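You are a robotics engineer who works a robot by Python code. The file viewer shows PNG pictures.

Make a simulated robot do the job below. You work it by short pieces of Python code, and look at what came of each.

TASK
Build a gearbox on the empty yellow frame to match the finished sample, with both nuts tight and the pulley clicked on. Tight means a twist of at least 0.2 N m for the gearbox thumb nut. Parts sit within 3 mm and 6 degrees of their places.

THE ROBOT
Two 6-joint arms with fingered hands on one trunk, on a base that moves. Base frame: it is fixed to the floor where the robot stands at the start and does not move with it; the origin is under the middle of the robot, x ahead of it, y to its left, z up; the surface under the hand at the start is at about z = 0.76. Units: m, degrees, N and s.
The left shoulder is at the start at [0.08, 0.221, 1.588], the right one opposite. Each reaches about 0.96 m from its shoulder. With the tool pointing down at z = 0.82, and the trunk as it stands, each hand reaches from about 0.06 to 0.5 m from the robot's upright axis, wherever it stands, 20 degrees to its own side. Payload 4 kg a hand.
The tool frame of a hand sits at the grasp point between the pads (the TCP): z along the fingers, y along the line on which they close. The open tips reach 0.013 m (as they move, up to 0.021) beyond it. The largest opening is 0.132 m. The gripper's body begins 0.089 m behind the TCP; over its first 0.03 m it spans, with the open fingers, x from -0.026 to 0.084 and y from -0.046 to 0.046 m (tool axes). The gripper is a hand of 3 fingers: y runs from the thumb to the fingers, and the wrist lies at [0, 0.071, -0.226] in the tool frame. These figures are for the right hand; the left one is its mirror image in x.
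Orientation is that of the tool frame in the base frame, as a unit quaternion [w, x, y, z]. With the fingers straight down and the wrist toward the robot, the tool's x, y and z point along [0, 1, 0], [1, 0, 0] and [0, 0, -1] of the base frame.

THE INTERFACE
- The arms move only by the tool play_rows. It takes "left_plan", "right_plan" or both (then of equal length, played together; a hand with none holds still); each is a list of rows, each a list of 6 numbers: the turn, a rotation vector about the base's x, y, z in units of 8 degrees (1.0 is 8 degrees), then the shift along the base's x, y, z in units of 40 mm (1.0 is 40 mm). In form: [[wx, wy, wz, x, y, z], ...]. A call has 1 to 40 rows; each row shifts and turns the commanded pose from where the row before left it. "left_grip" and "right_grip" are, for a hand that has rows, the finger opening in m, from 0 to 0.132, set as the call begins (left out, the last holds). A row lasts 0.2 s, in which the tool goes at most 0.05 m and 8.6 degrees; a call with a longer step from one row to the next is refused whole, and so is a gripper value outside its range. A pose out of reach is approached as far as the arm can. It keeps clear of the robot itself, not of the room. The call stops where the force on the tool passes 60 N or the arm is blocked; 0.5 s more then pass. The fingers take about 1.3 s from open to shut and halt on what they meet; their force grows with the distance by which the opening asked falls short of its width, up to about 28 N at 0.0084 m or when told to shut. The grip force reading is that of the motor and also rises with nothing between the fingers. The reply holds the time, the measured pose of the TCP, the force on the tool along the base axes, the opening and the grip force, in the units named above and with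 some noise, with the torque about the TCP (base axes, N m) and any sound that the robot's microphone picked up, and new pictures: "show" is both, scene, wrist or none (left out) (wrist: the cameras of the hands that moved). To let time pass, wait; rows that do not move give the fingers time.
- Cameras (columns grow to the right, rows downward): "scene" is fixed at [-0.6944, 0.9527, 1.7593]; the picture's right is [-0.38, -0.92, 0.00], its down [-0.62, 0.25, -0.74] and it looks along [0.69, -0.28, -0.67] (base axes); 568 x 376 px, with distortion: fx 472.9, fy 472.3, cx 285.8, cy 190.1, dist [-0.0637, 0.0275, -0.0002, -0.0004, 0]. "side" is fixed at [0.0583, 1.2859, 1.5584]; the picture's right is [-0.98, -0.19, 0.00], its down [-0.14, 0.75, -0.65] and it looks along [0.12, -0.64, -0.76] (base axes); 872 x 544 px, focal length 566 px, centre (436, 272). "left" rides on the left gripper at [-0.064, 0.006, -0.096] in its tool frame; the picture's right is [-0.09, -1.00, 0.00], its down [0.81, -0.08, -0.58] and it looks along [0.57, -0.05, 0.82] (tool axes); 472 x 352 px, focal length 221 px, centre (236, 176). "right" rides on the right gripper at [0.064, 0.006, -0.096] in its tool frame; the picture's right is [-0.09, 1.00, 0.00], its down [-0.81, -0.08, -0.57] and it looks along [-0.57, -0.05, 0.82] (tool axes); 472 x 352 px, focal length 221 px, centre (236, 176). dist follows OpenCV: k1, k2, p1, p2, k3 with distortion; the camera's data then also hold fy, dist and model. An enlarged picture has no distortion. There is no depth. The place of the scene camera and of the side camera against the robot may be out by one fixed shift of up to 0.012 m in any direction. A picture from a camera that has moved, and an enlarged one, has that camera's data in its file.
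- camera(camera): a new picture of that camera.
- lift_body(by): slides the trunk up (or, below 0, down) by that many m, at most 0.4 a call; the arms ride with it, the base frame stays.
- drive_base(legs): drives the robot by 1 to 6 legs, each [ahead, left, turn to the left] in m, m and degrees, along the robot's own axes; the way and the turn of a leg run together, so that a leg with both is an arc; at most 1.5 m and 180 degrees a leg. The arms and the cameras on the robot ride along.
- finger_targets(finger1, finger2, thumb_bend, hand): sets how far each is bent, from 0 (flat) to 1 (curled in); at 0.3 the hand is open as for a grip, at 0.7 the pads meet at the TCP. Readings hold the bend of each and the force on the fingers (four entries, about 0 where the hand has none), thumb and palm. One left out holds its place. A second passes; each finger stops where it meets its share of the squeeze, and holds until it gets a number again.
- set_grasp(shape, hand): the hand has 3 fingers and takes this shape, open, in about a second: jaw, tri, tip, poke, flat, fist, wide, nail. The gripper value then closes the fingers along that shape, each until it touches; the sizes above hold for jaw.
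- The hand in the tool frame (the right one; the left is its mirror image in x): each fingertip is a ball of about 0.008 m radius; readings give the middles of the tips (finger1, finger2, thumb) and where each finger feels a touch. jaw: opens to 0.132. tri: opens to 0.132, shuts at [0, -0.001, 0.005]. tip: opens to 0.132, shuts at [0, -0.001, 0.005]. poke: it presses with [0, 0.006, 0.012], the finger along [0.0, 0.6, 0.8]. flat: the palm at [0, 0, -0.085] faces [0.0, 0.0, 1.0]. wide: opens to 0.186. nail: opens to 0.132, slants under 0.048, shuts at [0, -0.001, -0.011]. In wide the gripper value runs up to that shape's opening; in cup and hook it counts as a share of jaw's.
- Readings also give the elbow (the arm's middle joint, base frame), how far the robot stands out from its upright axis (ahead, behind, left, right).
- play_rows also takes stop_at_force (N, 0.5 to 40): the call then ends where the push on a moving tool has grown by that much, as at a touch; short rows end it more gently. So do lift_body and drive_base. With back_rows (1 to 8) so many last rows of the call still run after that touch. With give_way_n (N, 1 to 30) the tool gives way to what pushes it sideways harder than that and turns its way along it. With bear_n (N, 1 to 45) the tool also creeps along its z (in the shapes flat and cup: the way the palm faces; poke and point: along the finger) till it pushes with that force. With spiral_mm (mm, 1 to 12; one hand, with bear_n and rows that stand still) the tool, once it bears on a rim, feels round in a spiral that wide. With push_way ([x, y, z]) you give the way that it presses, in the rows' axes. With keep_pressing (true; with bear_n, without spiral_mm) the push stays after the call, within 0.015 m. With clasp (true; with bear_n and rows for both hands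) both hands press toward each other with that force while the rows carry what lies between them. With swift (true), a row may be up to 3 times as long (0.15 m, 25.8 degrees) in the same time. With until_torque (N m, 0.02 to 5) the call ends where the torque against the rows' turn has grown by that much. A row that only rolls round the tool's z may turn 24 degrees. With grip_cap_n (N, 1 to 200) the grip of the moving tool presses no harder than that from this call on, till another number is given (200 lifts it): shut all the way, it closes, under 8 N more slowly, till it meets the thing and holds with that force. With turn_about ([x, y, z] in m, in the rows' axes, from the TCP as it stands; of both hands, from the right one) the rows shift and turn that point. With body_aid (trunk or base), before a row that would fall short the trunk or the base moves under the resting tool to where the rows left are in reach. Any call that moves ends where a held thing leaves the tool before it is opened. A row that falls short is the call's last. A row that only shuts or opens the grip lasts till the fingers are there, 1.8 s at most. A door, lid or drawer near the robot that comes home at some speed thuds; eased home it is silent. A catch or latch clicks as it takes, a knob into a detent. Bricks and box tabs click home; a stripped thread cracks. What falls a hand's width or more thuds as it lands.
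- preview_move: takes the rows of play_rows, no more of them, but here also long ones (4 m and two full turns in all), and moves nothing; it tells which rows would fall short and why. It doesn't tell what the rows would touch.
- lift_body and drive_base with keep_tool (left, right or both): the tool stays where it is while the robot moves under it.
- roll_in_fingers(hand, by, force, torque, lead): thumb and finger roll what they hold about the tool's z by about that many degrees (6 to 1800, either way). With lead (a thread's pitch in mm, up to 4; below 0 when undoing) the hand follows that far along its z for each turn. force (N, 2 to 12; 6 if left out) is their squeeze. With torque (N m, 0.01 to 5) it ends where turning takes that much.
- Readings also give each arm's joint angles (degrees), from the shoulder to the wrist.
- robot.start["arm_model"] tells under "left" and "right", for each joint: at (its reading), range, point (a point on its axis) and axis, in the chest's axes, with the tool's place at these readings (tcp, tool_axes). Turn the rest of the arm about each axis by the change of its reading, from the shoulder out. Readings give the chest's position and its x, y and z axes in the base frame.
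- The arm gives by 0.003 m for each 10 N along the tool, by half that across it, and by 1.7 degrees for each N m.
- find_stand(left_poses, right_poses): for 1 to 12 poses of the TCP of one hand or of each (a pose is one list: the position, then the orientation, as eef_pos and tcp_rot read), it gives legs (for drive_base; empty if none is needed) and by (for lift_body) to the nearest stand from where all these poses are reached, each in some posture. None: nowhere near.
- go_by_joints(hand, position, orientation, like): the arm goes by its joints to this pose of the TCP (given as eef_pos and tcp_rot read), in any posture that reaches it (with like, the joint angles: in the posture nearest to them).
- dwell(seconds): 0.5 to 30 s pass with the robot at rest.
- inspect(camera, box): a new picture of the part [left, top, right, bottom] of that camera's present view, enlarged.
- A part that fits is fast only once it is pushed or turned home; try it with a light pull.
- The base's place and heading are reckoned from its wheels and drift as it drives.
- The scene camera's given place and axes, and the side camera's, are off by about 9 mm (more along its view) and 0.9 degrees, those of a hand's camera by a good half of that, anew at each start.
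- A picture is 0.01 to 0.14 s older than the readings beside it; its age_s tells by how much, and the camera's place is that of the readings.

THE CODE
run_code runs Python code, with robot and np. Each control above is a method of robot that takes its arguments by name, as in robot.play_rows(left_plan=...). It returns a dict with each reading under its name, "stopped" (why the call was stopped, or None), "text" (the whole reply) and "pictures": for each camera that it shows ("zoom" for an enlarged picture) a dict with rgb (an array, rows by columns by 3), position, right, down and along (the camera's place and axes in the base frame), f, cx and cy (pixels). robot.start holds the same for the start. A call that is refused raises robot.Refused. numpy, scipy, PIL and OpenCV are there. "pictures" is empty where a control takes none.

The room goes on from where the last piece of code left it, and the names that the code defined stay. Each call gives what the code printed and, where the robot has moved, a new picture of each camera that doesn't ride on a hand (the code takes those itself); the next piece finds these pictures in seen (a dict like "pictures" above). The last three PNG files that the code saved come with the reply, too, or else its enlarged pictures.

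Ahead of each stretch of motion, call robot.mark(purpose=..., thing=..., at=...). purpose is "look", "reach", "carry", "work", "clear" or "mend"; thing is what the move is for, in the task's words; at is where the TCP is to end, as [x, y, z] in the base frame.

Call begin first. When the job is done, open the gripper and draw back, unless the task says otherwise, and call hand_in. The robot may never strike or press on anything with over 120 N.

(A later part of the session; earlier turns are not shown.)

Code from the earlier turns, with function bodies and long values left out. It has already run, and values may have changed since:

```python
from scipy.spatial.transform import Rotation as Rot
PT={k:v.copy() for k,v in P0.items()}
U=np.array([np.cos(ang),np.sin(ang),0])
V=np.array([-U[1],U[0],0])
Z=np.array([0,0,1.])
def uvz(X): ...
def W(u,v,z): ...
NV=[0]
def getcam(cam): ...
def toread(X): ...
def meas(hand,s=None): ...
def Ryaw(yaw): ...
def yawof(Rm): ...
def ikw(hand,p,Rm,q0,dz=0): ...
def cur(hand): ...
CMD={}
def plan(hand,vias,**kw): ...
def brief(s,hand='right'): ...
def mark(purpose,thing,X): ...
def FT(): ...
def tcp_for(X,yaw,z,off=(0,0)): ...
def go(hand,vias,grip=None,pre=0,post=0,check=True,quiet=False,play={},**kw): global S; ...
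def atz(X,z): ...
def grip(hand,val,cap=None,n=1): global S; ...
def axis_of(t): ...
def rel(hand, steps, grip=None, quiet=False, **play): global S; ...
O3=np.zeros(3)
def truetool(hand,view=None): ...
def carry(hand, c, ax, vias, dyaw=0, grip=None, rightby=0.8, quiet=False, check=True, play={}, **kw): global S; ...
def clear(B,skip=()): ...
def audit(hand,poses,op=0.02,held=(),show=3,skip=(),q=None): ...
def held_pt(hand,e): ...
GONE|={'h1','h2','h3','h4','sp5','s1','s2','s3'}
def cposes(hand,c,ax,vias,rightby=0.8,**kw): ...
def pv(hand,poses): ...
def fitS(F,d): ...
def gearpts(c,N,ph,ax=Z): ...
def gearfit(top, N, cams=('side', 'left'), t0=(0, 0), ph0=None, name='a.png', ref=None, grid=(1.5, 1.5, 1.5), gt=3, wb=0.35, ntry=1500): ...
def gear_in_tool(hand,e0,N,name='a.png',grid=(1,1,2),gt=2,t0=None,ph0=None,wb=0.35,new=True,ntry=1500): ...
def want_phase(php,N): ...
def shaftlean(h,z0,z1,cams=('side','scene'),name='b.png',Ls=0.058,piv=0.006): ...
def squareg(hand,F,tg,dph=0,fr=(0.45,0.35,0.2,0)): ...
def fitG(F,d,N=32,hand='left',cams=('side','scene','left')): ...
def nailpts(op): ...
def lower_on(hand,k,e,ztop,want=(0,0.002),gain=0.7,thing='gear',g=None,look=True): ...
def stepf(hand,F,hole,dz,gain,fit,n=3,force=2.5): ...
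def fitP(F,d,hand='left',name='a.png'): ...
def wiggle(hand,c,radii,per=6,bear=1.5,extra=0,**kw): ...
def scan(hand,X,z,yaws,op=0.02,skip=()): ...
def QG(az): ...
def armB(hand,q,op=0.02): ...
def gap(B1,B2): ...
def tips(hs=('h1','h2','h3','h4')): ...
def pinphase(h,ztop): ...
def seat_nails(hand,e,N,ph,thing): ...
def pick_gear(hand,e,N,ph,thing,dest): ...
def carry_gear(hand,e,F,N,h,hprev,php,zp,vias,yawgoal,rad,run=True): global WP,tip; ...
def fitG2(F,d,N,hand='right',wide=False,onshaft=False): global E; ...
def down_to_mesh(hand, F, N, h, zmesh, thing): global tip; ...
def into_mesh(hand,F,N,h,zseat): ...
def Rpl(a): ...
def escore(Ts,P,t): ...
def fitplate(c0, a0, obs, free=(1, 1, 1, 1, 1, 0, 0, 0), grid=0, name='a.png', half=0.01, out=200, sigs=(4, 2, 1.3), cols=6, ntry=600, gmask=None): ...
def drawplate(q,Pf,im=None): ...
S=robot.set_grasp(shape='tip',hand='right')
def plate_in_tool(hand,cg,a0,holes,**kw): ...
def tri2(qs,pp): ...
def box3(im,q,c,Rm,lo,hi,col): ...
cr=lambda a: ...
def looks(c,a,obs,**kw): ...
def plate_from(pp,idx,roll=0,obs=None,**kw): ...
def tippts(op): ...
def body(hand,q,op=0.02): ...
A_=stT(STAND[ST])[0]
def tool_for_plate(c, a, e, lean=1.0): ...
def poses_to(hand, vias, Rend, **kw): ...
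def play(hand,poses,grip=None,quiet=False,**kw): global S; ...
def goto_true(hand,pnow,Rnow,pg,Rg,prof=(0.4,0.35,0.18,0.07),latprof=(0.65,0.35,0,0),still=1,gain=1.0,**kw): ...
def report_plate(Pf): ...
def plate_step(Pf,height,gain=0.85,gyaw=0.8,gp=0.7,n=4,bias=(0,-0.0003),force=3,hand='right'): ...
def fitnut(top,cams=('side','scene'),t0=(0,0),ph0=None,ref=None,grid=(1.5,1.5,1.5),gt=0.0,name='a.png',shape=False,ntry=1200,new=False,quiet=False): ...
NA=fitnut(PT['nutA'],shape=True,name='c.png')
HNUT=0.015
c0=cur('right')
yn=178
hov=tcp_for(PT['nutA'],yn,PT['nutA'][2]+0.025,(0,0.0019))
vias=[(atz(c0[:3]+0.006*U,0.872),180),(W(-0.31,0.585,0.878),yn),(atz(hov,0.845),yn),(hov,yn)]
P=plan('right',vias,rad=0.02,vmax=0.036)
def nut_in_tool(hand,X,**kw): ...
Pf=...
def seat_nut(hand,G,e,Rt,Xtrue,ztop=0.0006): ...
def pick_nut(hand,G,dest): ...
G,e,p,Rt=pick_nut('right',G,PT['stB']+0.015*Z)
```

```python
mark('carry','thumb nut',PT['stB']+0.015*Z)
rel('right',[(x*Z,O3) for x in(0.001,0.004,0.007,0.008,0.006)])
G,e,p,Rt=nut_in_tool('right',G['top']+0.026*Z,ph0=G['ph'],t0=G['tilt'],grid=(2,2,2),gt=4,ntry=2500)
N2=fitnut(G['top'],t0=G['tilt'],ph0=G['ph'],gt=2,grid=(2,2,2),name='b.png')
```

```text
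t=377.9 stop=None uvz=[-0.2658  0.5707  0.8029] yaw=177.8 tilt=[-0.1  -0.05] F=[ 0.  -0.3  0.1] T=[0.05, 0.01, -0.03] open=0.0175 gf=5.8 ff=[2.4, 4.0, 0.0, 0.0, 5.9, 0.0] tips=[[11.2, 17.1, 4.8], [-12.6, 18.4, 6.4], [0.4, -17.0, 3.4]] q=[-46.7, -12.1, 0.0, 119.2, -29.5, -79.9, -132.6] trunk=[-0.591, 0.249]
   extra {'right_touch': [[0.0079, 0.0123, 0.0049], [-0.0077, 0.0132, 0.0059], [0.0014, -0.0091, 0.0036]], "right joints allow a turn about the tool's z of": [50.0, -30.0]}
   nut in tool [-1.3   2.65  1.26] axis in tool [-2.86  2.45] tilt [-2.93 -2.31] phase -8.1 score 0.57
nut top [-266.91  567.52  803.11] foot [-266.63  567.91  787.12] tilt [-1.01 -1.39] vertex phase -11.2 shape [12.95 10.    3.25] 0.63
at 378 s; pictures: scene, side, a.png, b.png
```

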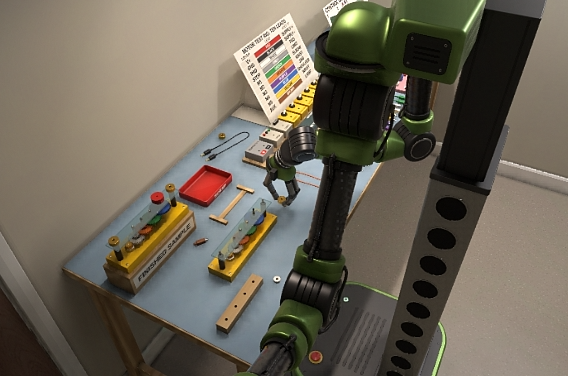

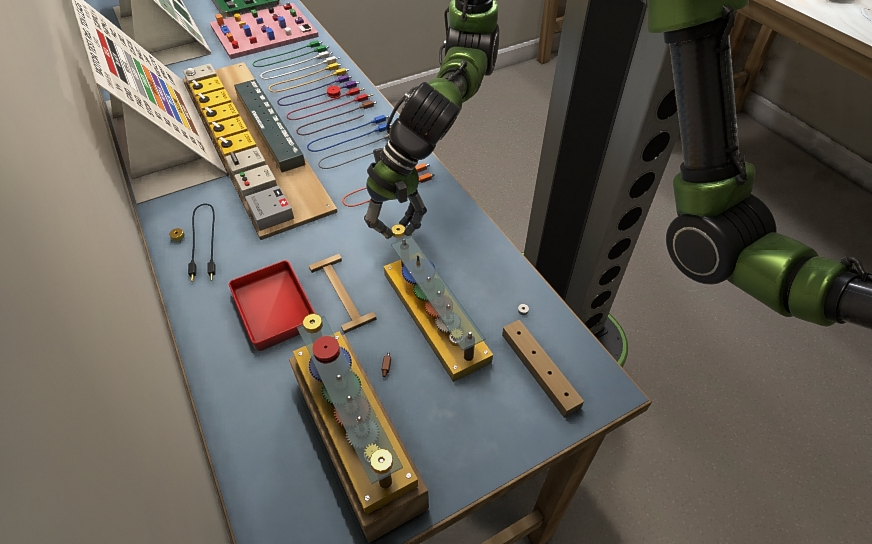

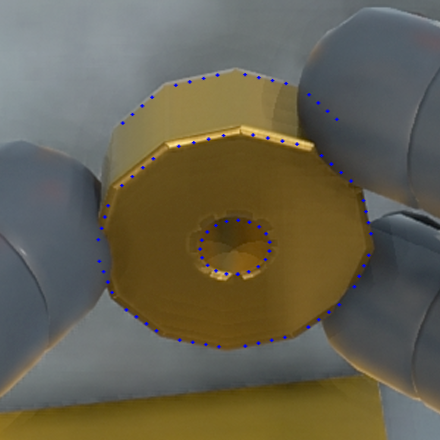

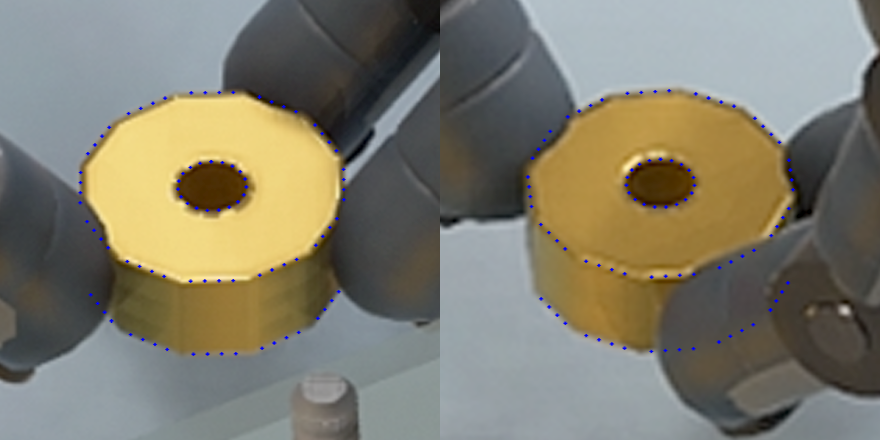

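```python
EN=np.array([-0.0006,0.0026,0.0006]); axn=axis_of((-0.8,-2.0)); c=held_pt('right',EN)-HNUT*axn; stud=PT['stB']
vias=[(W(-0.274,0.572,0.848),0),(atz(stud+0.02*U,0.866),0),(stud+0.010*Z,0),(stud+0.0038*Z,0)]
P=cposes('right',c,axn,vias,rad=0.02,vmax=0.016); print(len(P),pv('right',P))
heldn=[((EN[0]+0.008*np.cos(a),EN[1]+0.008*np.sin(a),EN[2]+0.005),0.005) for a in np.linspace(0,6.28,8)]+[((EN[0],EN[1],EN[2]+0.011),0.004)]
audit('right',P,0.018,held=heldn,show=2)
carry('right',c,axn,vias,rad=0.02,vmax=0.016)
def see_nut(X,t0,ph0,ref,gt=1.5,grid=(2,2,2),cams=('side','scene')):
    N=fitnut(X,cams,t0=t0,ph0=ph0,gt=gt,grid=grid,name='b.png',quiet=True,ntry=1800); N['c']=N['top']-HNUT*N['ax']
    print('nut top',(uvz(N['top']-ref)*1000).round(2),'foot',(uvz(N['c']-ref)*1000).round(2),'tilt',N['tilt'].round(2),'phase',round(N['ph'],1),'score',round(N['score'],2),'top over frame',round((N['top'][2]-FT())*1000,2)); return N
N2=see_nut(stud+(0.0038+HNUT)*Z,(0,0),N2['ph'],stud,grid=(2.5,2.5,2.5))
G,e,p,Rt=nut_in_tool('right',N2['top'],ph0=N2['ph'],t0=N2['tilt'],grid=(2,2,2),gt=2,ntry=1500)
```

```text
10 every row is in reach
0 [-0.268  0.571  0.811] [ -46  -11    0  120  -29  -81 -134] dq 1 0.0 (34, 'table', 15) (33, 'table', 8) other arm 279
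2 [-0.271  0.573  0.842] [ -46   -9    0  123  -28  -86 -137] dq 3 0.0 (36, 'plate', 7) (42, 'plate', 3) other arm 268
4 [-0.285  0.579  0.868] [ -47   -5    0  124  -28  -91 -139] dq 2 0.0 (29, 'plate', 7) (34, 'plate', 3) other arm 251
6 [-0.312  0.589  0.878] [ -48    0    0  121  -28  -93 -138] dq 2 0.0 (20, 'stB', 7) (20, 'stB', 4) other arm 237
8 [-0.337  0.592  0.876] [ -50    2    0  117  -29  -94 -136] dq 2 0.0 (16, 'stB', 7) (8, 'stB', 8) other arm 226
9 [-0.338  0.592  0.872] [ -50    2    0  117  -29  -93 -136] dq 1 0.0 (13, 'stB', 7) (4, 'stB', 8) other arm 227
10 rows; off target mm [ 0.3 -0.3  0.7]
t=380.2 stop=None uvz=[-0.338   0.5913  0.8725] yaw=177.7 tilt=[-0.84 -1.5 ] F=[ 0.  -0.4 -0.1] T=[0.0, 0.01, 0.0] open=0.0168 gf=5.8 ff=[2.5, 3.9, 0.0, 0.0, 6.0, 0.0] tips=[[11.2, 17.1, 4.8], [-12.6, 18.4, 6.4], [0.4, -17.0, 3.4]] q=[-50.9, 1.8, 0.0, 117.7, -29.5, -93.1, -135.0] trunk=[-0.591, 0.249]
   extra {'right_touch': [[0.0086, 0.0123, 0.005], [-0.0085, 0.013, 0.0066], [0.0013, -0.0101, 0.0035]], "right joints allow a turn about the tool's z of": [40.0, -30.0]}
nut top [ 0.44  0.28 20.51] foot [ 0.34 -0.02  5.51] tilt [0.4  1.13] phase -9.2 score 0.62 top over frame 86.41
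   nut in tool [-0.88  2.48  1.23] axis in tool [1.07 2.54] tilt [ 1.76 -0.96] phase -10.3 score 0.54
at 380 s; pictures: scene, side, b.png, a.png
```

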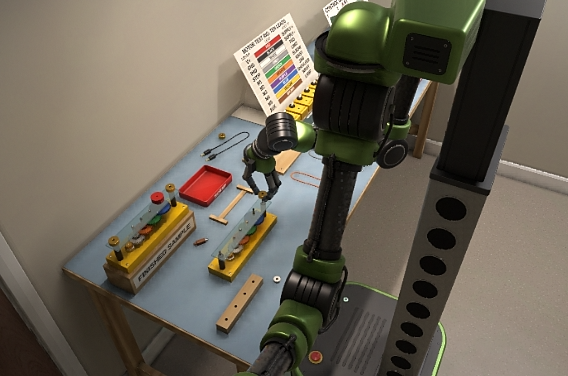

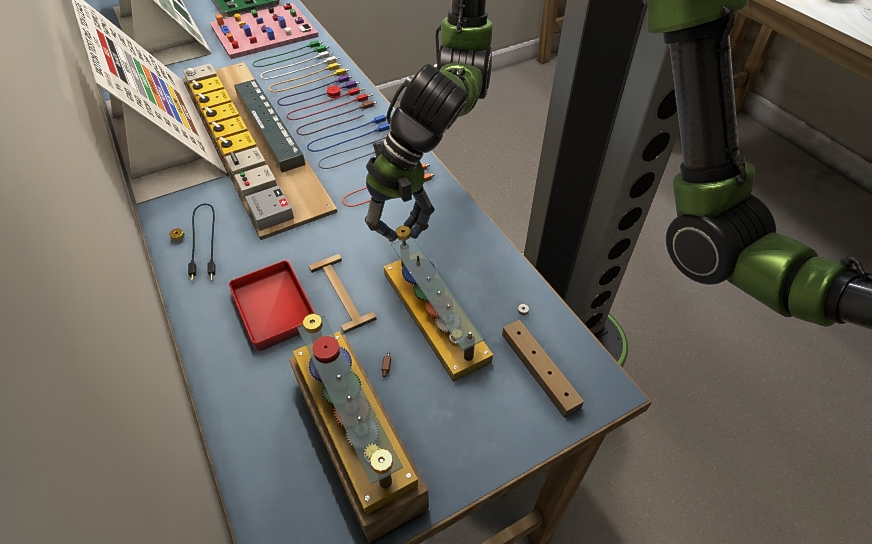

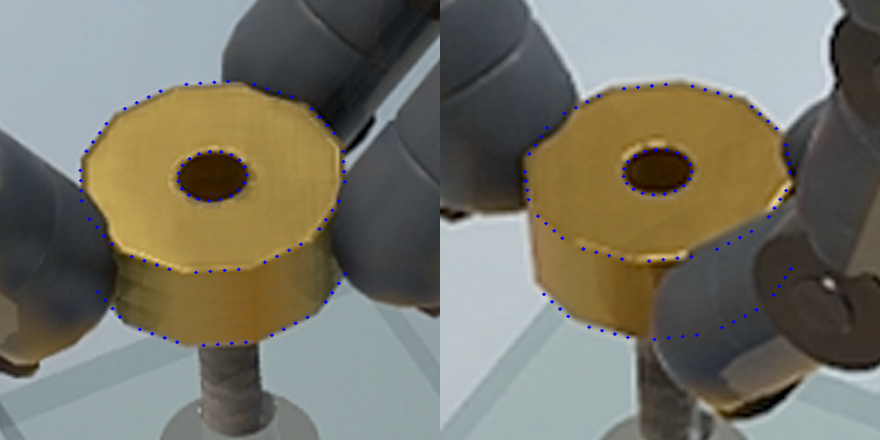

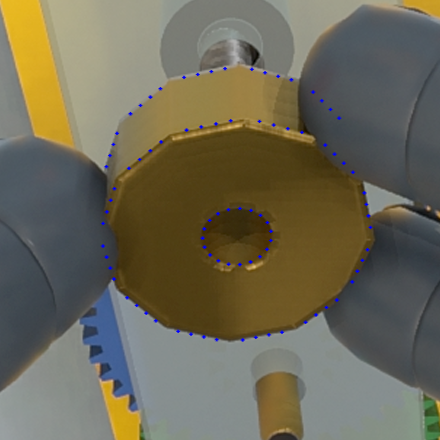

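```python
mark('carry','thumb nut',cur('right')[:3]-0.009*Z); old=CMD['right']
lat=(stud-N2['c'])*[1,1,0]*0.8
rel('right',[(lat-0.002*Z,O3),(-0.002*Z,O3)]+[(-0.0013*Z,O3)]*4,stop_at_force=1.5)
dz=(meas('right')[0]-old[0])[2]; print(dz)
N2=see_nut(N2['top']+lat+dz*Z,N2['tilt'],N2['ph'],stud,grid=(1.5,1.5,2.5))
G,e,p,Rt=nut_in_tool('right',N2['top'],ph0=N2['ph'],t0=N2['tilt'],grid=(2,2,2),gt=2,ntry=1500)
```

```text
t=381.9 stop=None uvz=[-0.3387  0.5933  0.8623] yaw=177.7 tilt=[-0.84 -1.5 ] F=[ 0.7 -0.6  0.1] T=[0.0, -0.01, -0.01] open=0.0168 gf=6.3 ff=[2.9, 3.9, 0.0, 0.0, 6.2, 0.1] tips=[[11.2, 17.1, 4.8], [-12.6, 18.4, 6.4], [0.4, -17.0, 3.4]] q=[-50.8, 1.2, 0.0, 116.6, -29.4, -91.6, -134.2] trunk=[-0.591, 0.249]
   extra {'right_touch': [[0.0084, 0.0114, 0.0053], [-0.0082, 0.0129, 0.0061], [0.0012, -0.0099, 0.0031]], "right joints allow a turn about the tool's z of": [40.0, -30.0]}
-0.00948576707463089
nut top [ 0.27  0.46 10.6 ] foot [ 0.27  0.3  -4.4 ] tilt [-0.    0.61] phase -12.5 score 0.63 top over frame 76.51
   nut in tool [-1.26  2.5   1.18] axis in tool [-2.91  2.75] tilt [-2.14 -0.99] phase -9.0 score 0.55
at 382 s; pictures: scene, side, b.png, a.png
```

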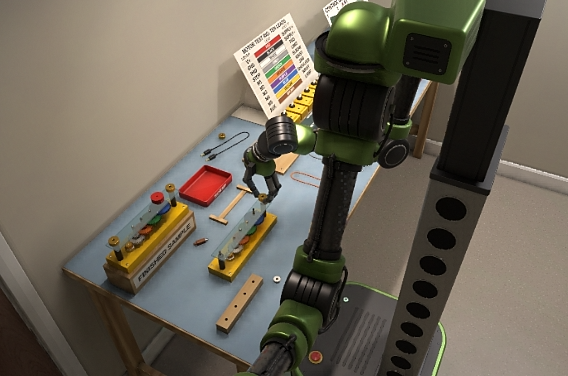

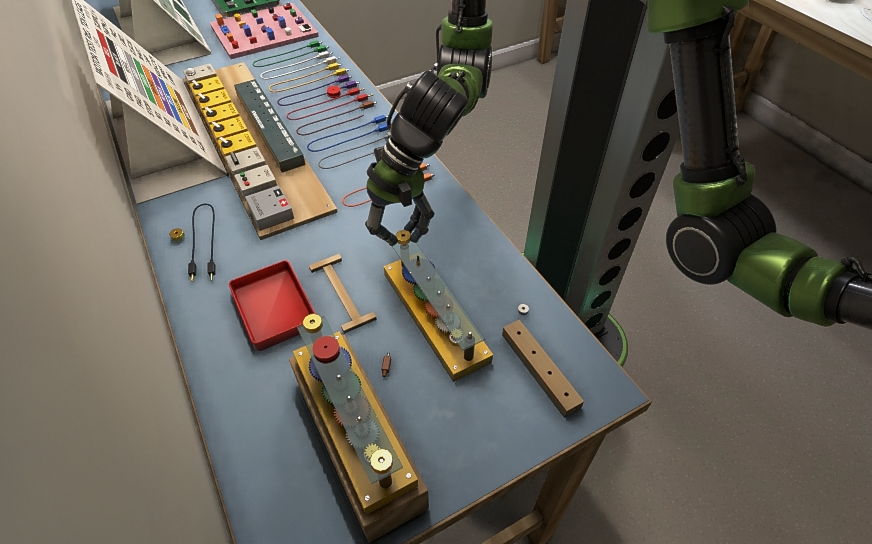

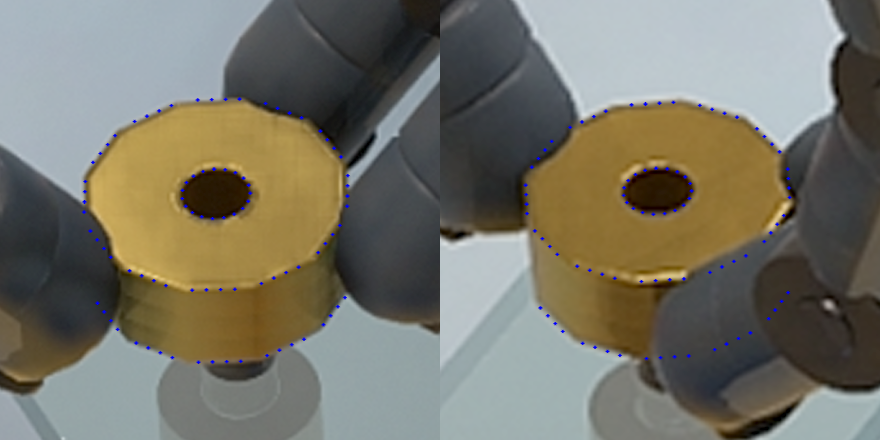

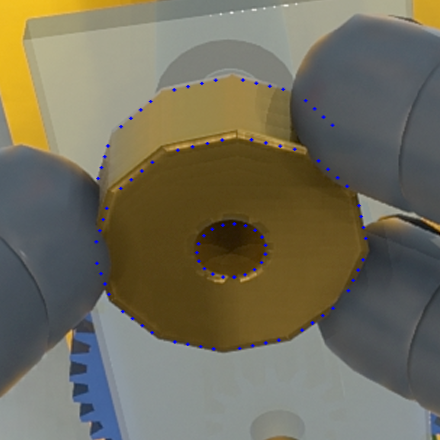

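```python
mark('carry','thumb nut',cur('right')[:3]-0.004*Z); old=CMD['right']; z0=meas('right')[0][2]
lat=(stud-N2['c'])*[1,1,0]*0.6
rel('right',[(lat-0.001*Z,O3)]+[(-0.001*Z,O3)]*5,stop_at_force=1.5)
dz=meas('right')[0][2]-z0; print(dz)
N2=see_nut(N2['top']+lat+dz*Z,N2['tilt'],N2['ph'],stud,grid=(1.5,1.5,2.5))
G,e,p,Rt=nut_in_tool('right',N2['top'],ph0=N2['ph'],t0=N2['tilt'],grid=(2,2,2),gt=2,ntry=1500)
```

```text
t=383.4 stop=stopped in row 5 (right hand): the force on the tool changed by as much as was asked; the commanded pose now lies on the row's line, as far along as the tool got uvz=[-0.3384  0.5914  0.8592] yaw=177.7 tilt=[-0.84 -1.5 ] F=[ 0.6  0.1 -2.4] T=[-0.01, -0.01, 0.0] open=0.0167 gf=5.6 ff=[3.0, 3.6, 0.1, 0.0, 6.7, 0.0] tips=[[11.2, 17.1, 4.8], [-12.6, 18.4, 6.4], [0.4, -17.0, 3.4]] q=[-51.0, 1.0, 0.0, 116.2, -29.5, -91.2, -133.8] trunk=[-0.591, 0.249]
   extra {'right_touch': [[0.0079, 0.0116, 0.0053], [-0.0083, 0.0129, 0.005], [0.0016, -0.0112, 0.0039]], "right joints allow a turn about the tool's z of": [40.0, -30.0], 'stopped in row 5 (right hand)': "the force on the tool changed by as much as was asked; the commanded pose now lies on the row's line, as far along as the tool got"}
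-0.0030999999999999917
nut top [-0.06  0.05  6.95] foot [-0.12  0.13 -8.05] tilt [ 0.21 -0.32] phase -9.0 score 0.62 top over frame 72.85
   nut in tool [-1.21  2.33  1.27] axis in tool [-2.74  2.92] tilt [-1.99 -1.31] phase -9.5 score 0.55
at 383 s; pictures: scene, side, b.png, a.png
```

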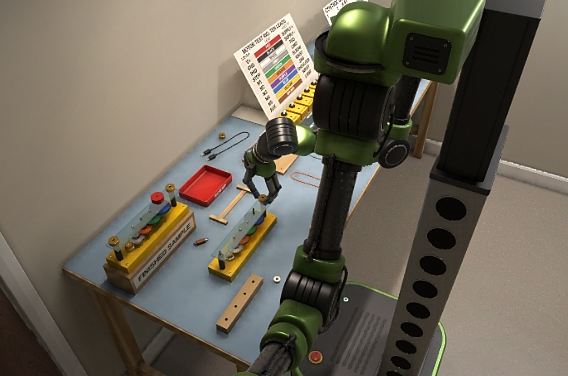

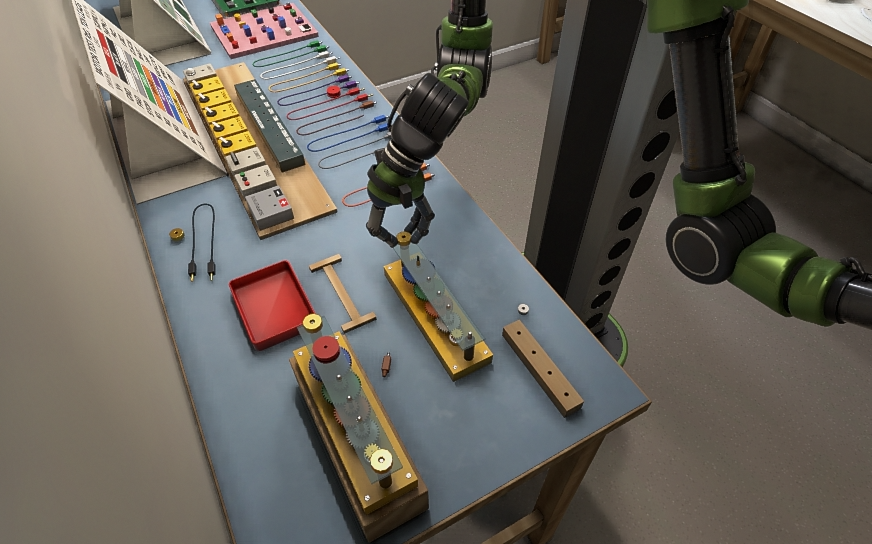

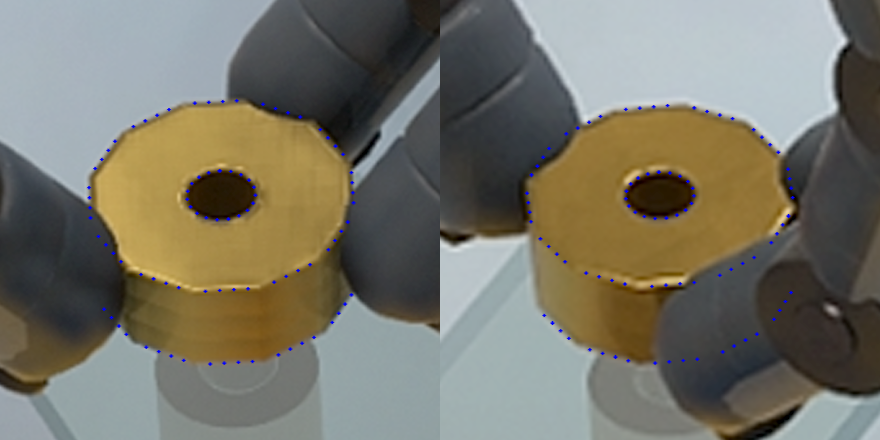

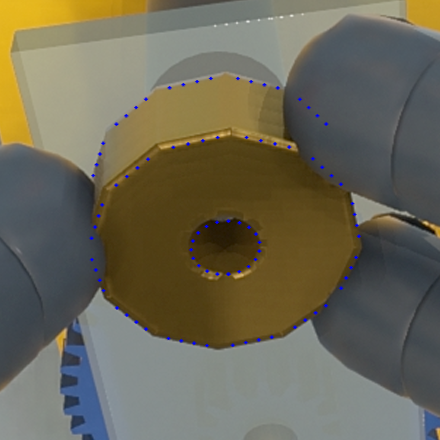

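```python
mark('work','thumb nut',cur('right')[:3]-0.0015*Z)
S=robot.roll_in_fingers(hand='right',by=360,force=6,torque=0.15,lead=1.5); CMD['right']=None; brief(S,'right'); print(S['text'].split('\n')[-3:])
N2=see_nut(N2['top']-0.0012*Z,(0,0),None,stud,gt=0,grid=(1,1,2.5))
G,e,p,Rt=nut_in_tool('right',N2['top'],ph0=N2['ph'],grid=(2,2,2),ntry=1500)
```

```text
t=446.0 stop=None uvz=[-0.338   0.5919  0.8568] yaw=158.0 tilt=[-0.75 -0.78] F=[ 1.  -0.2 -0.2] T=[-0.01, 0.0, -0.02] open=0.0262 gf=0.0 ff=[0.0, 0.0, 0.1, 0.1, 0.0, 0.0] tips=[[12.0, 20.6, 5.2], [-11.9, 20.4, 5.6], [-0.5, -22.3, 5.0]] q=[-52.9, 3.9, 0.0, 112.3, -38.1, -101.1, -117.4] trunk=[-0.591, 0.249]
   extra {'left_mean force': [0.04, -0.09, 0.06], 'right_mean force': [0.2, -1.26, -0.23], 'fingers rolled': 260.0, 'strokes': 9}
['chest axes: [[0.7694, 0.6388, -0.0008], [-0.6388, 0.7694, -0.0019], [-0.0006, 0.002, 1.0]]', 'fingers rolled: 260.0', 'strokes: 9']
nut top [-0.17 -0.03  6.42] foot [-0.17 -0.03 -8.58] tilt [0. 0.] phase -5.9 score 0.62 top over frame 72.32
   nut in tool [ 1.14  2.95 -1.65] axis in tool [-0.41  1.02] tilt [0. 0.] phase -4.2 score 0.66
at 446 s; pictures: scene, side, b.png, a.png
```

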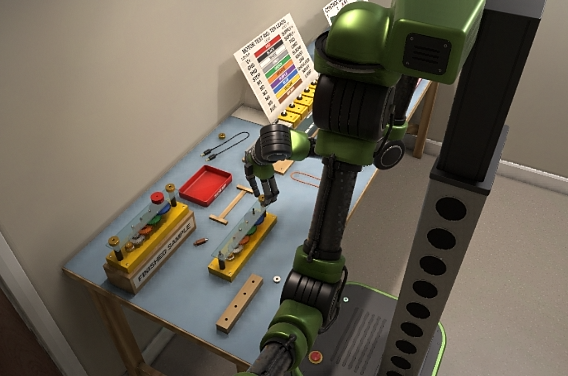

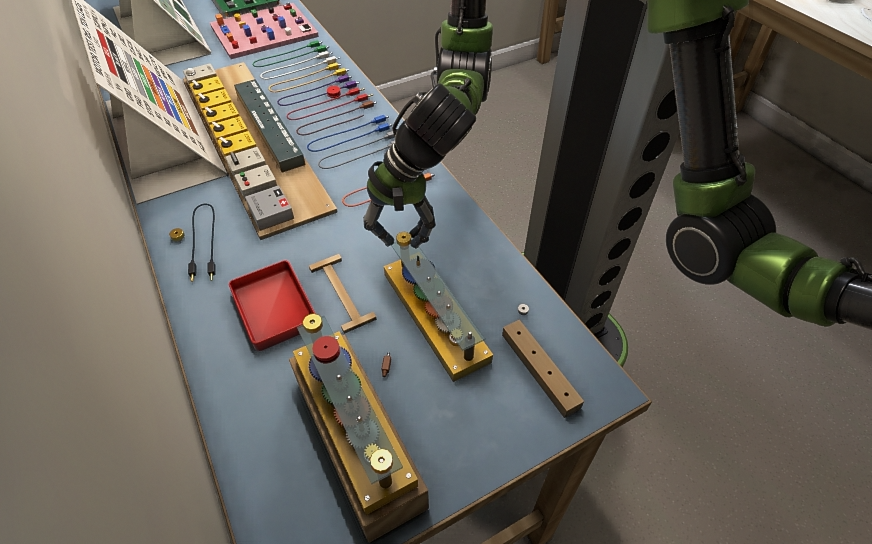

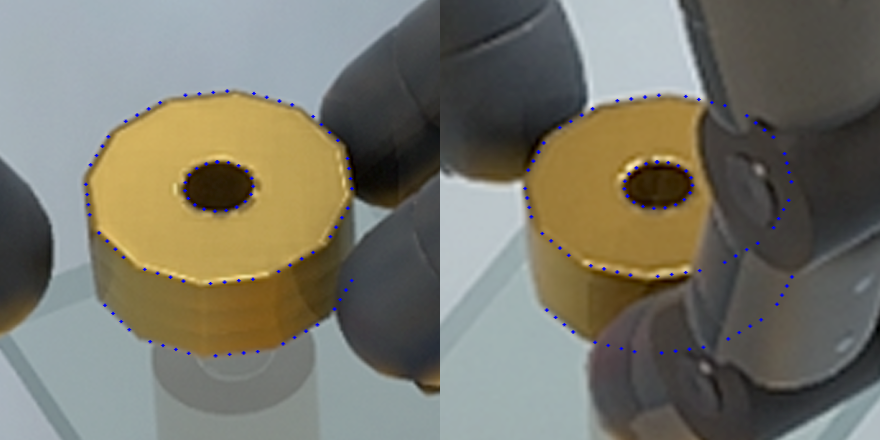

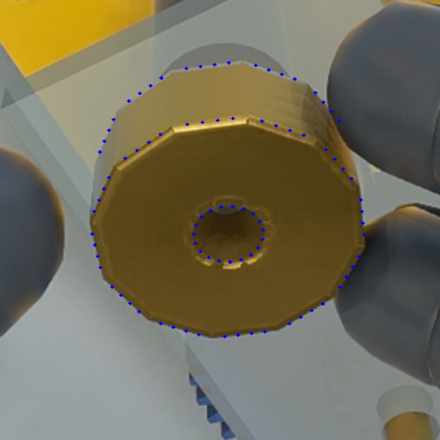

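```python
for j in robot.start['arm_model']['right']['joints'] if 'joints' in robot.start['arm_model']['right'] else robot.start['arm_model']['right'].items(): print(j if not isinstance(j,dict) else {k:j[k] for k in j if k in('range','at')})
ptrue=p+N2['top']-G['top']; print(uvz(ptrue), np.degrees([Rt[:,2]@U,Rt[:,2]@V]))
for h in('stB','stA'):
    out=[]
    for y in range(110,250,10):
        q_,e_=ikw('right',toread(tcp_for(PT[h],y,0.857,(0,0.0026))),Ryaw(y),np.array(S['right_joint angles'])); print(h,y,q_.round().astype(int),round(e_,4),clear(body('right',q_,0.03),skip=('stA','stB','plate','pilA','pilB')))
```

```text
('at', [-25.86, 40.18, 0.0, 39.74, 18.12, -115.73, 28.48])
('range', [[-107.0, 107.0], [-66.0, 124.0], [0.0, 0.0], [2.0, 147.0], [-164.0, 164.0], [-115.0, 115.0], [-172.0, 172.0]])
('point', [[0.075, -0.2238, 0.1036], [0.0753, -0.2236, 0.0], [0.1409, -0.1918, -0.0857], [0.3199, -0.105, -0.2611], [0.411, -0.0608, -0.3173], [0.6172, 0.0392, -0.3572], [0.5724, 0.0393, -0.411]])
('axis', [[0.003, 0.0018, -1.0], [0.4362, -0.8999, -0.0003], [0.0, 0.0, 0.0], [0.4362, -0.8999, -0.0003], [0.8865, 0.4297, -0.1717], [0.3664, -0.8784, -0.3067], [-0.6395, 0.0017, -0.7688]])
('slides', [False, False, False, False, False, False, False])
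('tcp', [0.5475, 0.0396, -0.5831])
('tool_axes', [[0.0002, 1.0, 0.0021], [1.0, -0.0002, 0.0043], [0.0043, 0.0021, -1.0]])
[-0.3391  0.5921  0.8572] [-0.7626 -0.792 ]
stB 110 [ -53   12    0  102  -44 -115  -82] 0.0932 (6, 'sh4', 4)
stB 120 [ -53   11    0  104  -45 -115  -89] 0.0531 (3, 'sh4', 2)
stB 130 [ -53    9    0  106  -45 -115  -97] 0.0142 (2, 'sh4', 9)
stB 140 [ -53    7    0  108  -43 -111 -104] 0.0 (13, 'sh4', 9)
stB 150 [ -53    5    0  110  -41 -106 -112] 0.0 (18, 'gb', 8)
stB 160 [ -53    4    0  112  -39 -100 -119] 0.0 (19, 'gb', 8)
stB 170 [ -52    2    0  114  -35  -94 -127] 0.0 (21, 'gb', 8)
stB 180 [ -51    1    0  116  -30  -89 -135] 0.0 (23, 'gb', 7)
stB 190 [ -50   -1    0  117  -25  -85 -144] 0.0 (26, 'gb', 7)
stB 200 [ -49   -2    0  118  -18  -81 -154] 0.0 (27, 'gb', 15)
stB 210 [ -47   -2    0  119  -11  -78 -165] 0.0 (23, 'gb', 15)
stB 220 [ -45   -3    0  119   -3  -77 -172] 0.0182 (19, 'gb', 15)
stB 230 [ -43   -2    0  119    5  -77 -172] 0.0782 (7, 'sh4', 14)
stB 240 [ -41   -1    0  118   12  -79 -172] 0.1363 (-2, 'sh4', 14)
stA 110 [ -64   44    0   51  -32 -115  -56] 0.0371 (41, 'motor', 15)
stA 120 [ -65   42    0   54  -36 -115  -65] 0.0119 (38, 'motor', 15)
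stA 130 [ -66   39    0   58  -39 -113  -75] 0.0 (38, 'sh1', 14)
stA 140 [ -66   37    0   62  -40 -108  -84] 0.0 (40, 'motor', 15)
stA 150 [ -66   35    0   66  -41 -103  -92] 0.0 (43, 'motor', 15)
stA 160 [ -66   33    0   70  -40  -98 -101] 0.0 (45, 'motor', 15)
stA 170 [ -66   31    0   73  -39  -92 -109] 0.0 (45, 'motor', 0)
stA 180 [ -66   29    0   77  -36  -87 -118] 0.0 (43, 'motor', 0)
stA 190 [ -65   27    0   79  -32  -82 -127] 0.0 (41, 'motor', 1)
stA 200 [ -64   26    0   82  -27  -78 -137] 0.0 (39, 'sh1', 0)
stA 210 [ -63   24    0   83  -22  -74 -147] 0.0 (35, 'sh1', 0)
stA 220 [ -62   24    0   85  -15  -71 -158] 0.0 (30, 'sh1', 4)
stA 230 [ -61   23    0   86   -8  -69 -169] 0.0 (26, 'sh1', 4)
stA 240 [ -59   23    0   86    0  -69 -172] 0.0448 (33, 'sh1', 4)
at 446 s; pictures: none, as the robot has not moved
```

```python
EXY=np.array([-0.0003,0.0027]); ZG=FT()+0.0705
def Rtrue(y): return A_@Ryaw(y)
def nutpose(stud,y,z=None): return atz(stud-Rtrue(y)@np.r_[EXY,0],ZG if z is None else z),Rtrue(y)
def swing(hand,stud,pnow,Rnow,y0,y1,corr=O3,wmax=8.4,**kw):
    # from the true pose now, round the stud's axis to yaw y1; present errors are blended out
    n=max(2,int(np.ceil(abs(y1-y0)/wmax))); p0,R0=nutpose(stud,y0); ep=pnow-p0; ew=Rot.from_matrix(Rnow@R0.T).as_rotvec(); steps=[]; pp,Rp=pnow,Rnow
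    for i in range(1,n+1):
        t=i/n; p1,R1=nutpose(stud,y0+(y1-y0)*t); p1=p1+ep*(1-t)+corr*t; R1=Rot.from_rotvec(ew*(1-t)).as_matrix()@R1
        steps.append((p1-pp,Rot.from_matrix(R1@Rp.T).as_rotvec())); pp,Rp=p1,R1
    return rel(hand,steps,**kw)
def yaw_true(Rt): return (yawof(A_.T@Rt))%360
def nut_state(stud,z,hand='right',fixed=True):
    N=see_nut(atz(stud,z),(0,0),None,stud,gt=0,grid=(0.6,0.6,1.5)) if fixed else dict(top=atz(stud,z),ph=None)
    G,e,p,Rt=nut_in_tool(hand,N['top'],ph0=N['ph'],grid=(2.5,2.5,2.5),ntry=1500)
    return N,atz(stud,N['top'][2])-Rt@e,Rt
mark('work','thumb nut',nutpose(stud,142)[0])
swing('right',stud,ptrue,Rt,yaw_true(Rt),210,grip=0.031)
N2,ptrue,Rt=nut_state(stud,N2['top'][2]); print('pose error',(uvz(ptrue-nutpose(stud,210)[0])*1000).round(2))
```

```text
t=448.1 stop=None uvz=[-0.3391  0.591   0.8564] yaw=210.1 tilt=[0. 0.] F=[ 1.   0.2 -0.2] T=[-0.02, 0.0, 0.03] open=0.031 gf=0.1 ff=[0.0, 0.1, 0.0, 0.0, 0.0, 0.1] tips=[[13.1, 23.0, 4.8], [-12.3, 24.2, 5.1], [-0.3, -24.7, 3.9]] q=[-47.0, -2.8, 0.0, 119.6, -11.1, -78.1, -164.3] trunk=[-0.591, 0.249]
   extra {"right joints allow a turn about the tool's z of": [70.0, 0.0]}
nut top [-0.06 -0.02  6.32] foot [-0.06 -0.02 -8.68] tilt [0. 0.] phase -3.7 score 0.73 top over frame 72.23
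   nut in tool [-0.82  1.57 -2.  ] axis in tool [-0.05  0.08] tilt [0. 0.] phase -3.8 score 0.72
pose error [ 1.01 -0.72 -0.27]
at 448 s; pictures: scene, side, b.png, a.png
```

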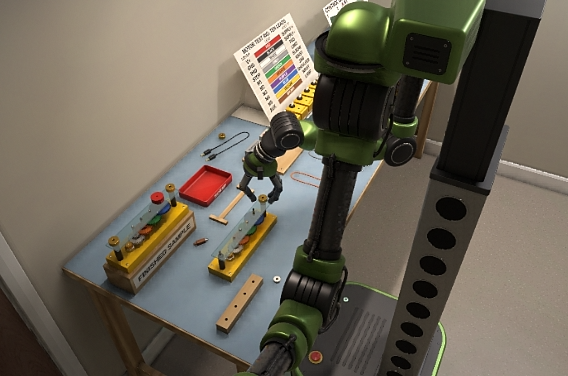

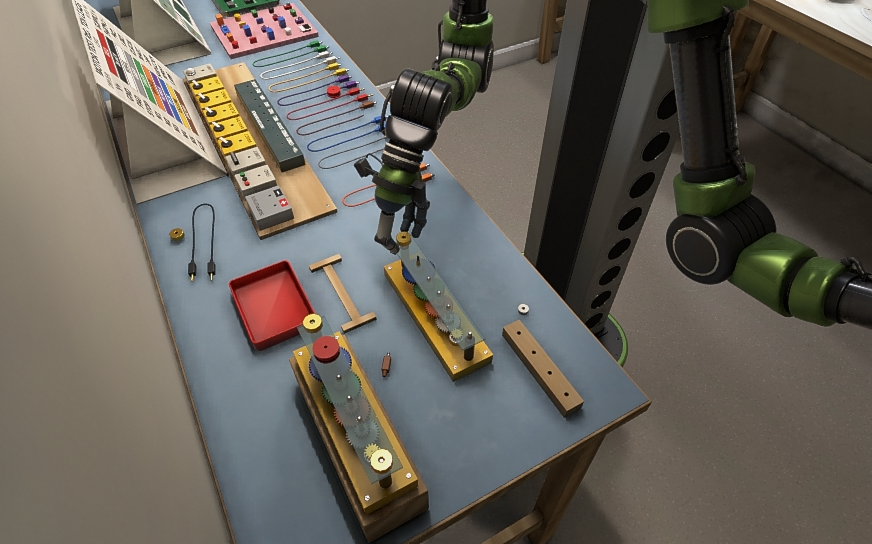

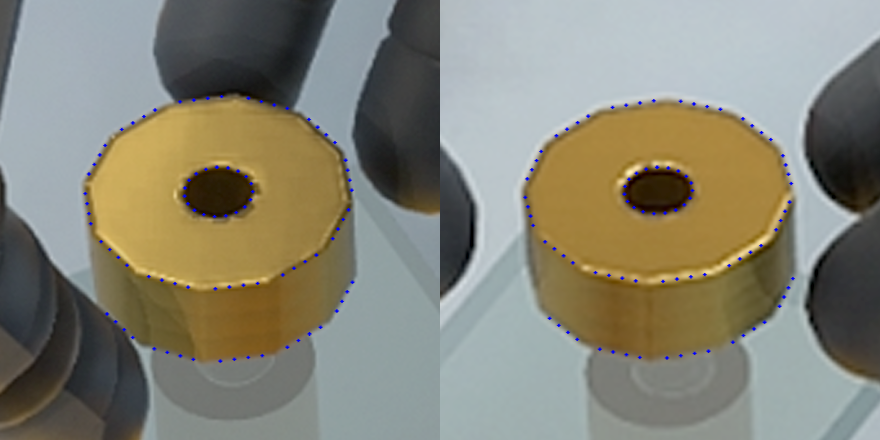

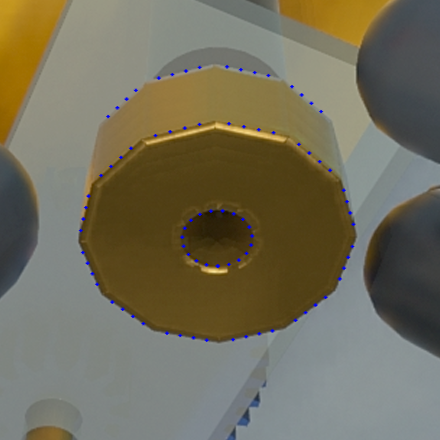

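```python
grip('right',0.0,cap=8)
swing('right',stud,ptrue,Rt,210,142,corr=0.5*(ptrue-nutpose(stud,210)[0]),until_torque=0.1)
ph0=N2['ph']; N2,ptrue,Rt=nut_state(stud,N2['top'][2]); print('pose error',(uvz(ptrue-nutpose(stud,142)[0])*1000).round(2),'turned mod 30',(ph0-N2['ph'])%30)
```

```text
t=449.5 stop=None uvz=[-0.3395  0.5914  0.8562] yaw=210.1 tilt=[-0.16  0.01] F=[-0.5  1.3  0.1] T=[0.0, 0.04, 0.01] open=0.0189 gf=8.6 ff=[2.8, 3.3, 0.0, 0.1, 7.6, 0.0] tips=[[11.6, 15.6, 5.8], [-11.6, 17.4, 4.2], [-0.2, -17.1, 4.5]] q=[-47.0, -2.9, 0.0, 119.6, -11.1, -78.0, -164.3] trunk=[-0.591, 0.249]
   extra {'left_mean force': [0.04, 0.15, -0.05], 'right_mean force': [0.12, 0.47, 0.03], 'right_touch': [[0.0072, 0.0111, 0.0054], [-0.0077, 0.0132, 0.0051], [-0.0005, -0.0112, 0.004]], "right joints allow a turn about the tool's z of": [70.0, 0.0]}
t=451.8 stop=None uvz=[-0.3351  0.5905  0.8575] yaw=141.9 tilt=[-0.24  0.09] F=[ 1.1 -2.3 -0.7] T=[0.03, -0.01, -0.01] open=0.018 gf=8.2 ff=[4.6, 4.0, 0.1, 0.0, 6.1, 0.1] tips=[[11.6, 15.6, 5.8], [-12.0, 18.4, 4.6], [-0.2, -17.1, 4.5]] q=[-53.8, 6.2, 0.0, 109.3, -43.1, -110.3, -105.3] trunk=[-0.591, 0.249]
   extra {'right_touch': [[0.0064, 0.0121, 0.0048], [-0.0087, 0.0145, 0.005], [-0.0011, -0.0098, 0.0041]], "right joints allow a turn about the tool's z of": [0.0, -70.0]}
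nut top [-0.03 -0.12  5.97] foot [-0.03 -0.12 -9.03] tilt [0. 0.] phase -2.7 score 0.43 top over frame 71.87
   nut in tool [-1.6   2.71 -1.4 ] axis in tool [-0.14  0.07] tilt [0. 0.] phase -4.5 score 0.6
pose error [ 1.03 -0.79 -0.04] turned mod 30 28.998442626057802
at 452 s; pictures: scene, side, b.png, a.png
```

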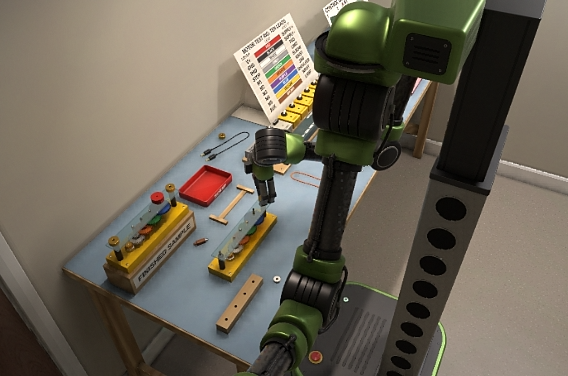

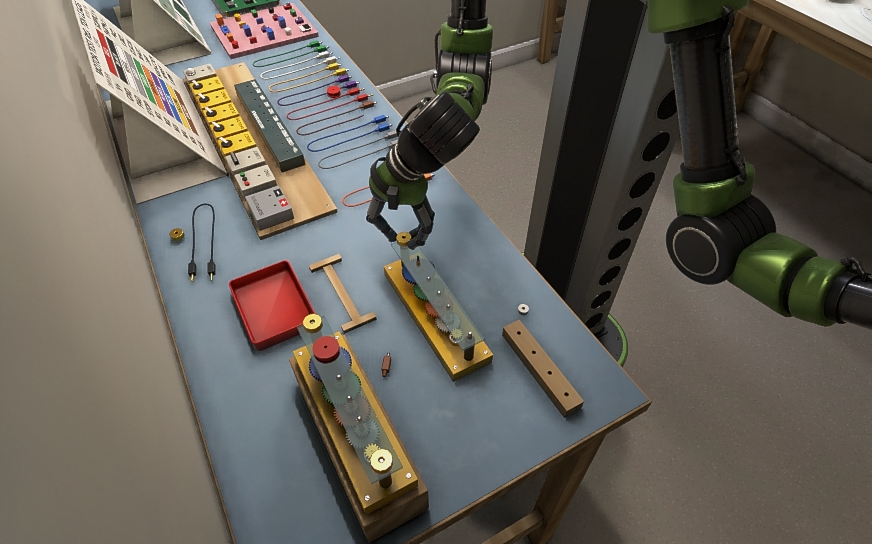

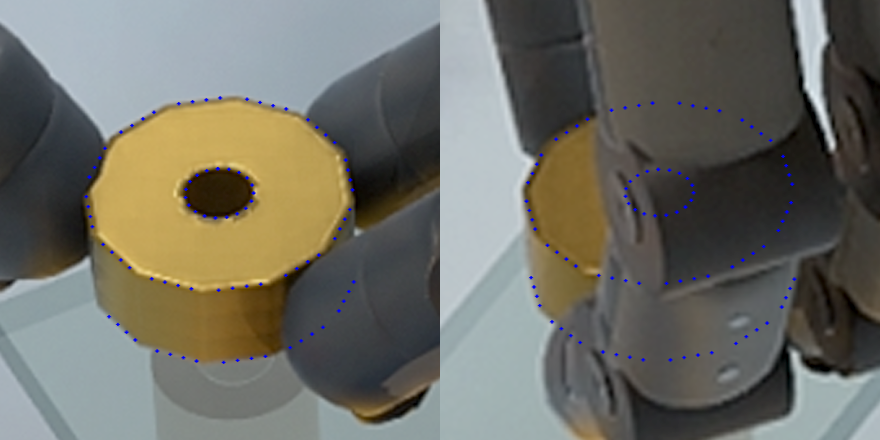

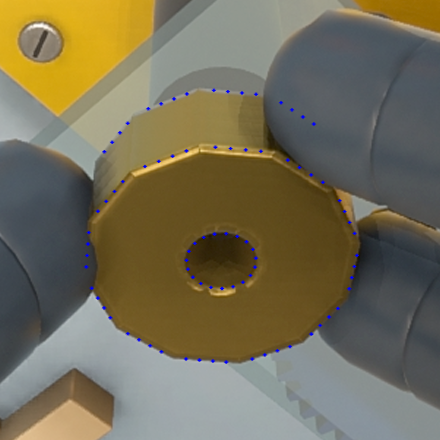

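```python
import io,contextlib
BI={'hi':np.array([0.5,-0.3,0])@np.array([U,V,Z])/1000,'lo':np.array([0.4,-0.3,0])@np.array([U,V,Z])/1000}
def strokes(stud,N2,ptrue,Rt,yhi,ylo,nmax,zstop=0.0):
    for k in range(nmax):
        with contextlib.redirect_stdout(io.StringIO()):
            swing('right',stud,ptrue,Rt,yaw_true(Rt),yhi,corr=-BI['hi'],grip=0.031)
            ph0=N2['ph']; N2,ptrue,Rt=nut_state(stud,N2['top'][2]); eh=ptrue-nutpose(stud,yhi)[0]; BI['hi']=BI['hi']+0.4*eh; zt=(N2['top'][2]-FT())*1000; ph=N2['ph']
            if S['stopped'] or np.linalg.norm(eh)>0.003: bad=True
            else:
                bad=False; grip('right',0.0,cap=8); gf=S['right_finger forces']
                swing('right',stud,ptrue,Rt,yaw_true(Rt),ylo,corr=-BI['lo'],until_torque=0.1); St=dict(S)
                _,ptrue,Rt=nut_state(stud,N2['top'][2]-0.0002,fixed=False); el=ptrue-nutpose(stud,yaw_true(Rt))[0]; BI['lo']=BI['lo']+0.4*el*[1,1,0]
        if bad: print('halt',S['stopped'],uvz(eh)); break
        print(k,'t',St['clock'],'top before',round(zt,2),'phase',round(ph,1),'err hi',(uvz(eh)*1000).round(1),'lo',(uvz(el)*1000).round(1),'yaw',round(yaw_true(Rt),1),'F',St['right_force'],'T',St['right_ft_torque'],'ff',St['right_finger forces'][:2],St['right_finger forces'][4],St.get('heard'),(St['stopped'] or '')[:90])
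        if St['stopped'] or zt<zstop: break
    return N2,ptrue,Rt
N2,ptrue,Rt=strokes(stud,N2,ptrue,Rt,210,142,6)
```

```text
0 t 457.7 top before 72.03 phase -3.8 err hi [-1.3  0.2  0.5] lo [-0.4  0.7 -0.5] yaw 142.1 F [-2.5, 0.6, 1.3] T [0.02, 0.05, 0.04] ff [5.7, 4.7] 7.0 None 
1 t 463.4 top before 71.94 phase -9.4 err hi [-0.2  0.2 -0.9] lo [ 0.6  0.4 -0.2] yaw 142.0 F [0.8, -2.5, -0.3] T [-0.03, 0.03, 0.03] ff [4.3, 4.1] 7.5 None 
2 t 469.3 top before 71.69 phase 13.2 err hi [-0.4  0.2 -0.6] lo [-0.3  0.1 -0.2] yaw 142.0 F [-0.4, -1.2, -1.4] T [-0.03, 0.03, 0.02] ff [3.9, 4.0] 7.0 None 
3 t 475.2 top before 71.5 phase 7.2 err hi [0.9 0.5 2.1] lo [ 0.4 -1.2  1.1] yaw 141.8 F [1.9, -3.0, 0.9] T [-0.04, -0.01, 0.02] ff [5.0, 4.6] 10.0 None 
4 t 482.1 top before 71.34 phase 2.3 err hi [-1.1 -0.4 -1.5] lo [-1.3  1.  -1.4] yaw 142.3 F [0.8, -2.0, -0.5] T [-0.01, -0.01, 0.02] ff [4.3, 3.6] 6.9 None 
5 t 488.0 top before 71.27 phase 2.4 err hi [1.4 0.5 2. ] lo [ 0.1 -1.4  0.7] yaw 142.1 F [1.5, -3.5, 1.3] T [-0.03, -0.03, 0.02] ff [4.8, 3.4] 7.3 None
at 488 s; pictures: scene, side, b.png, a.png
```

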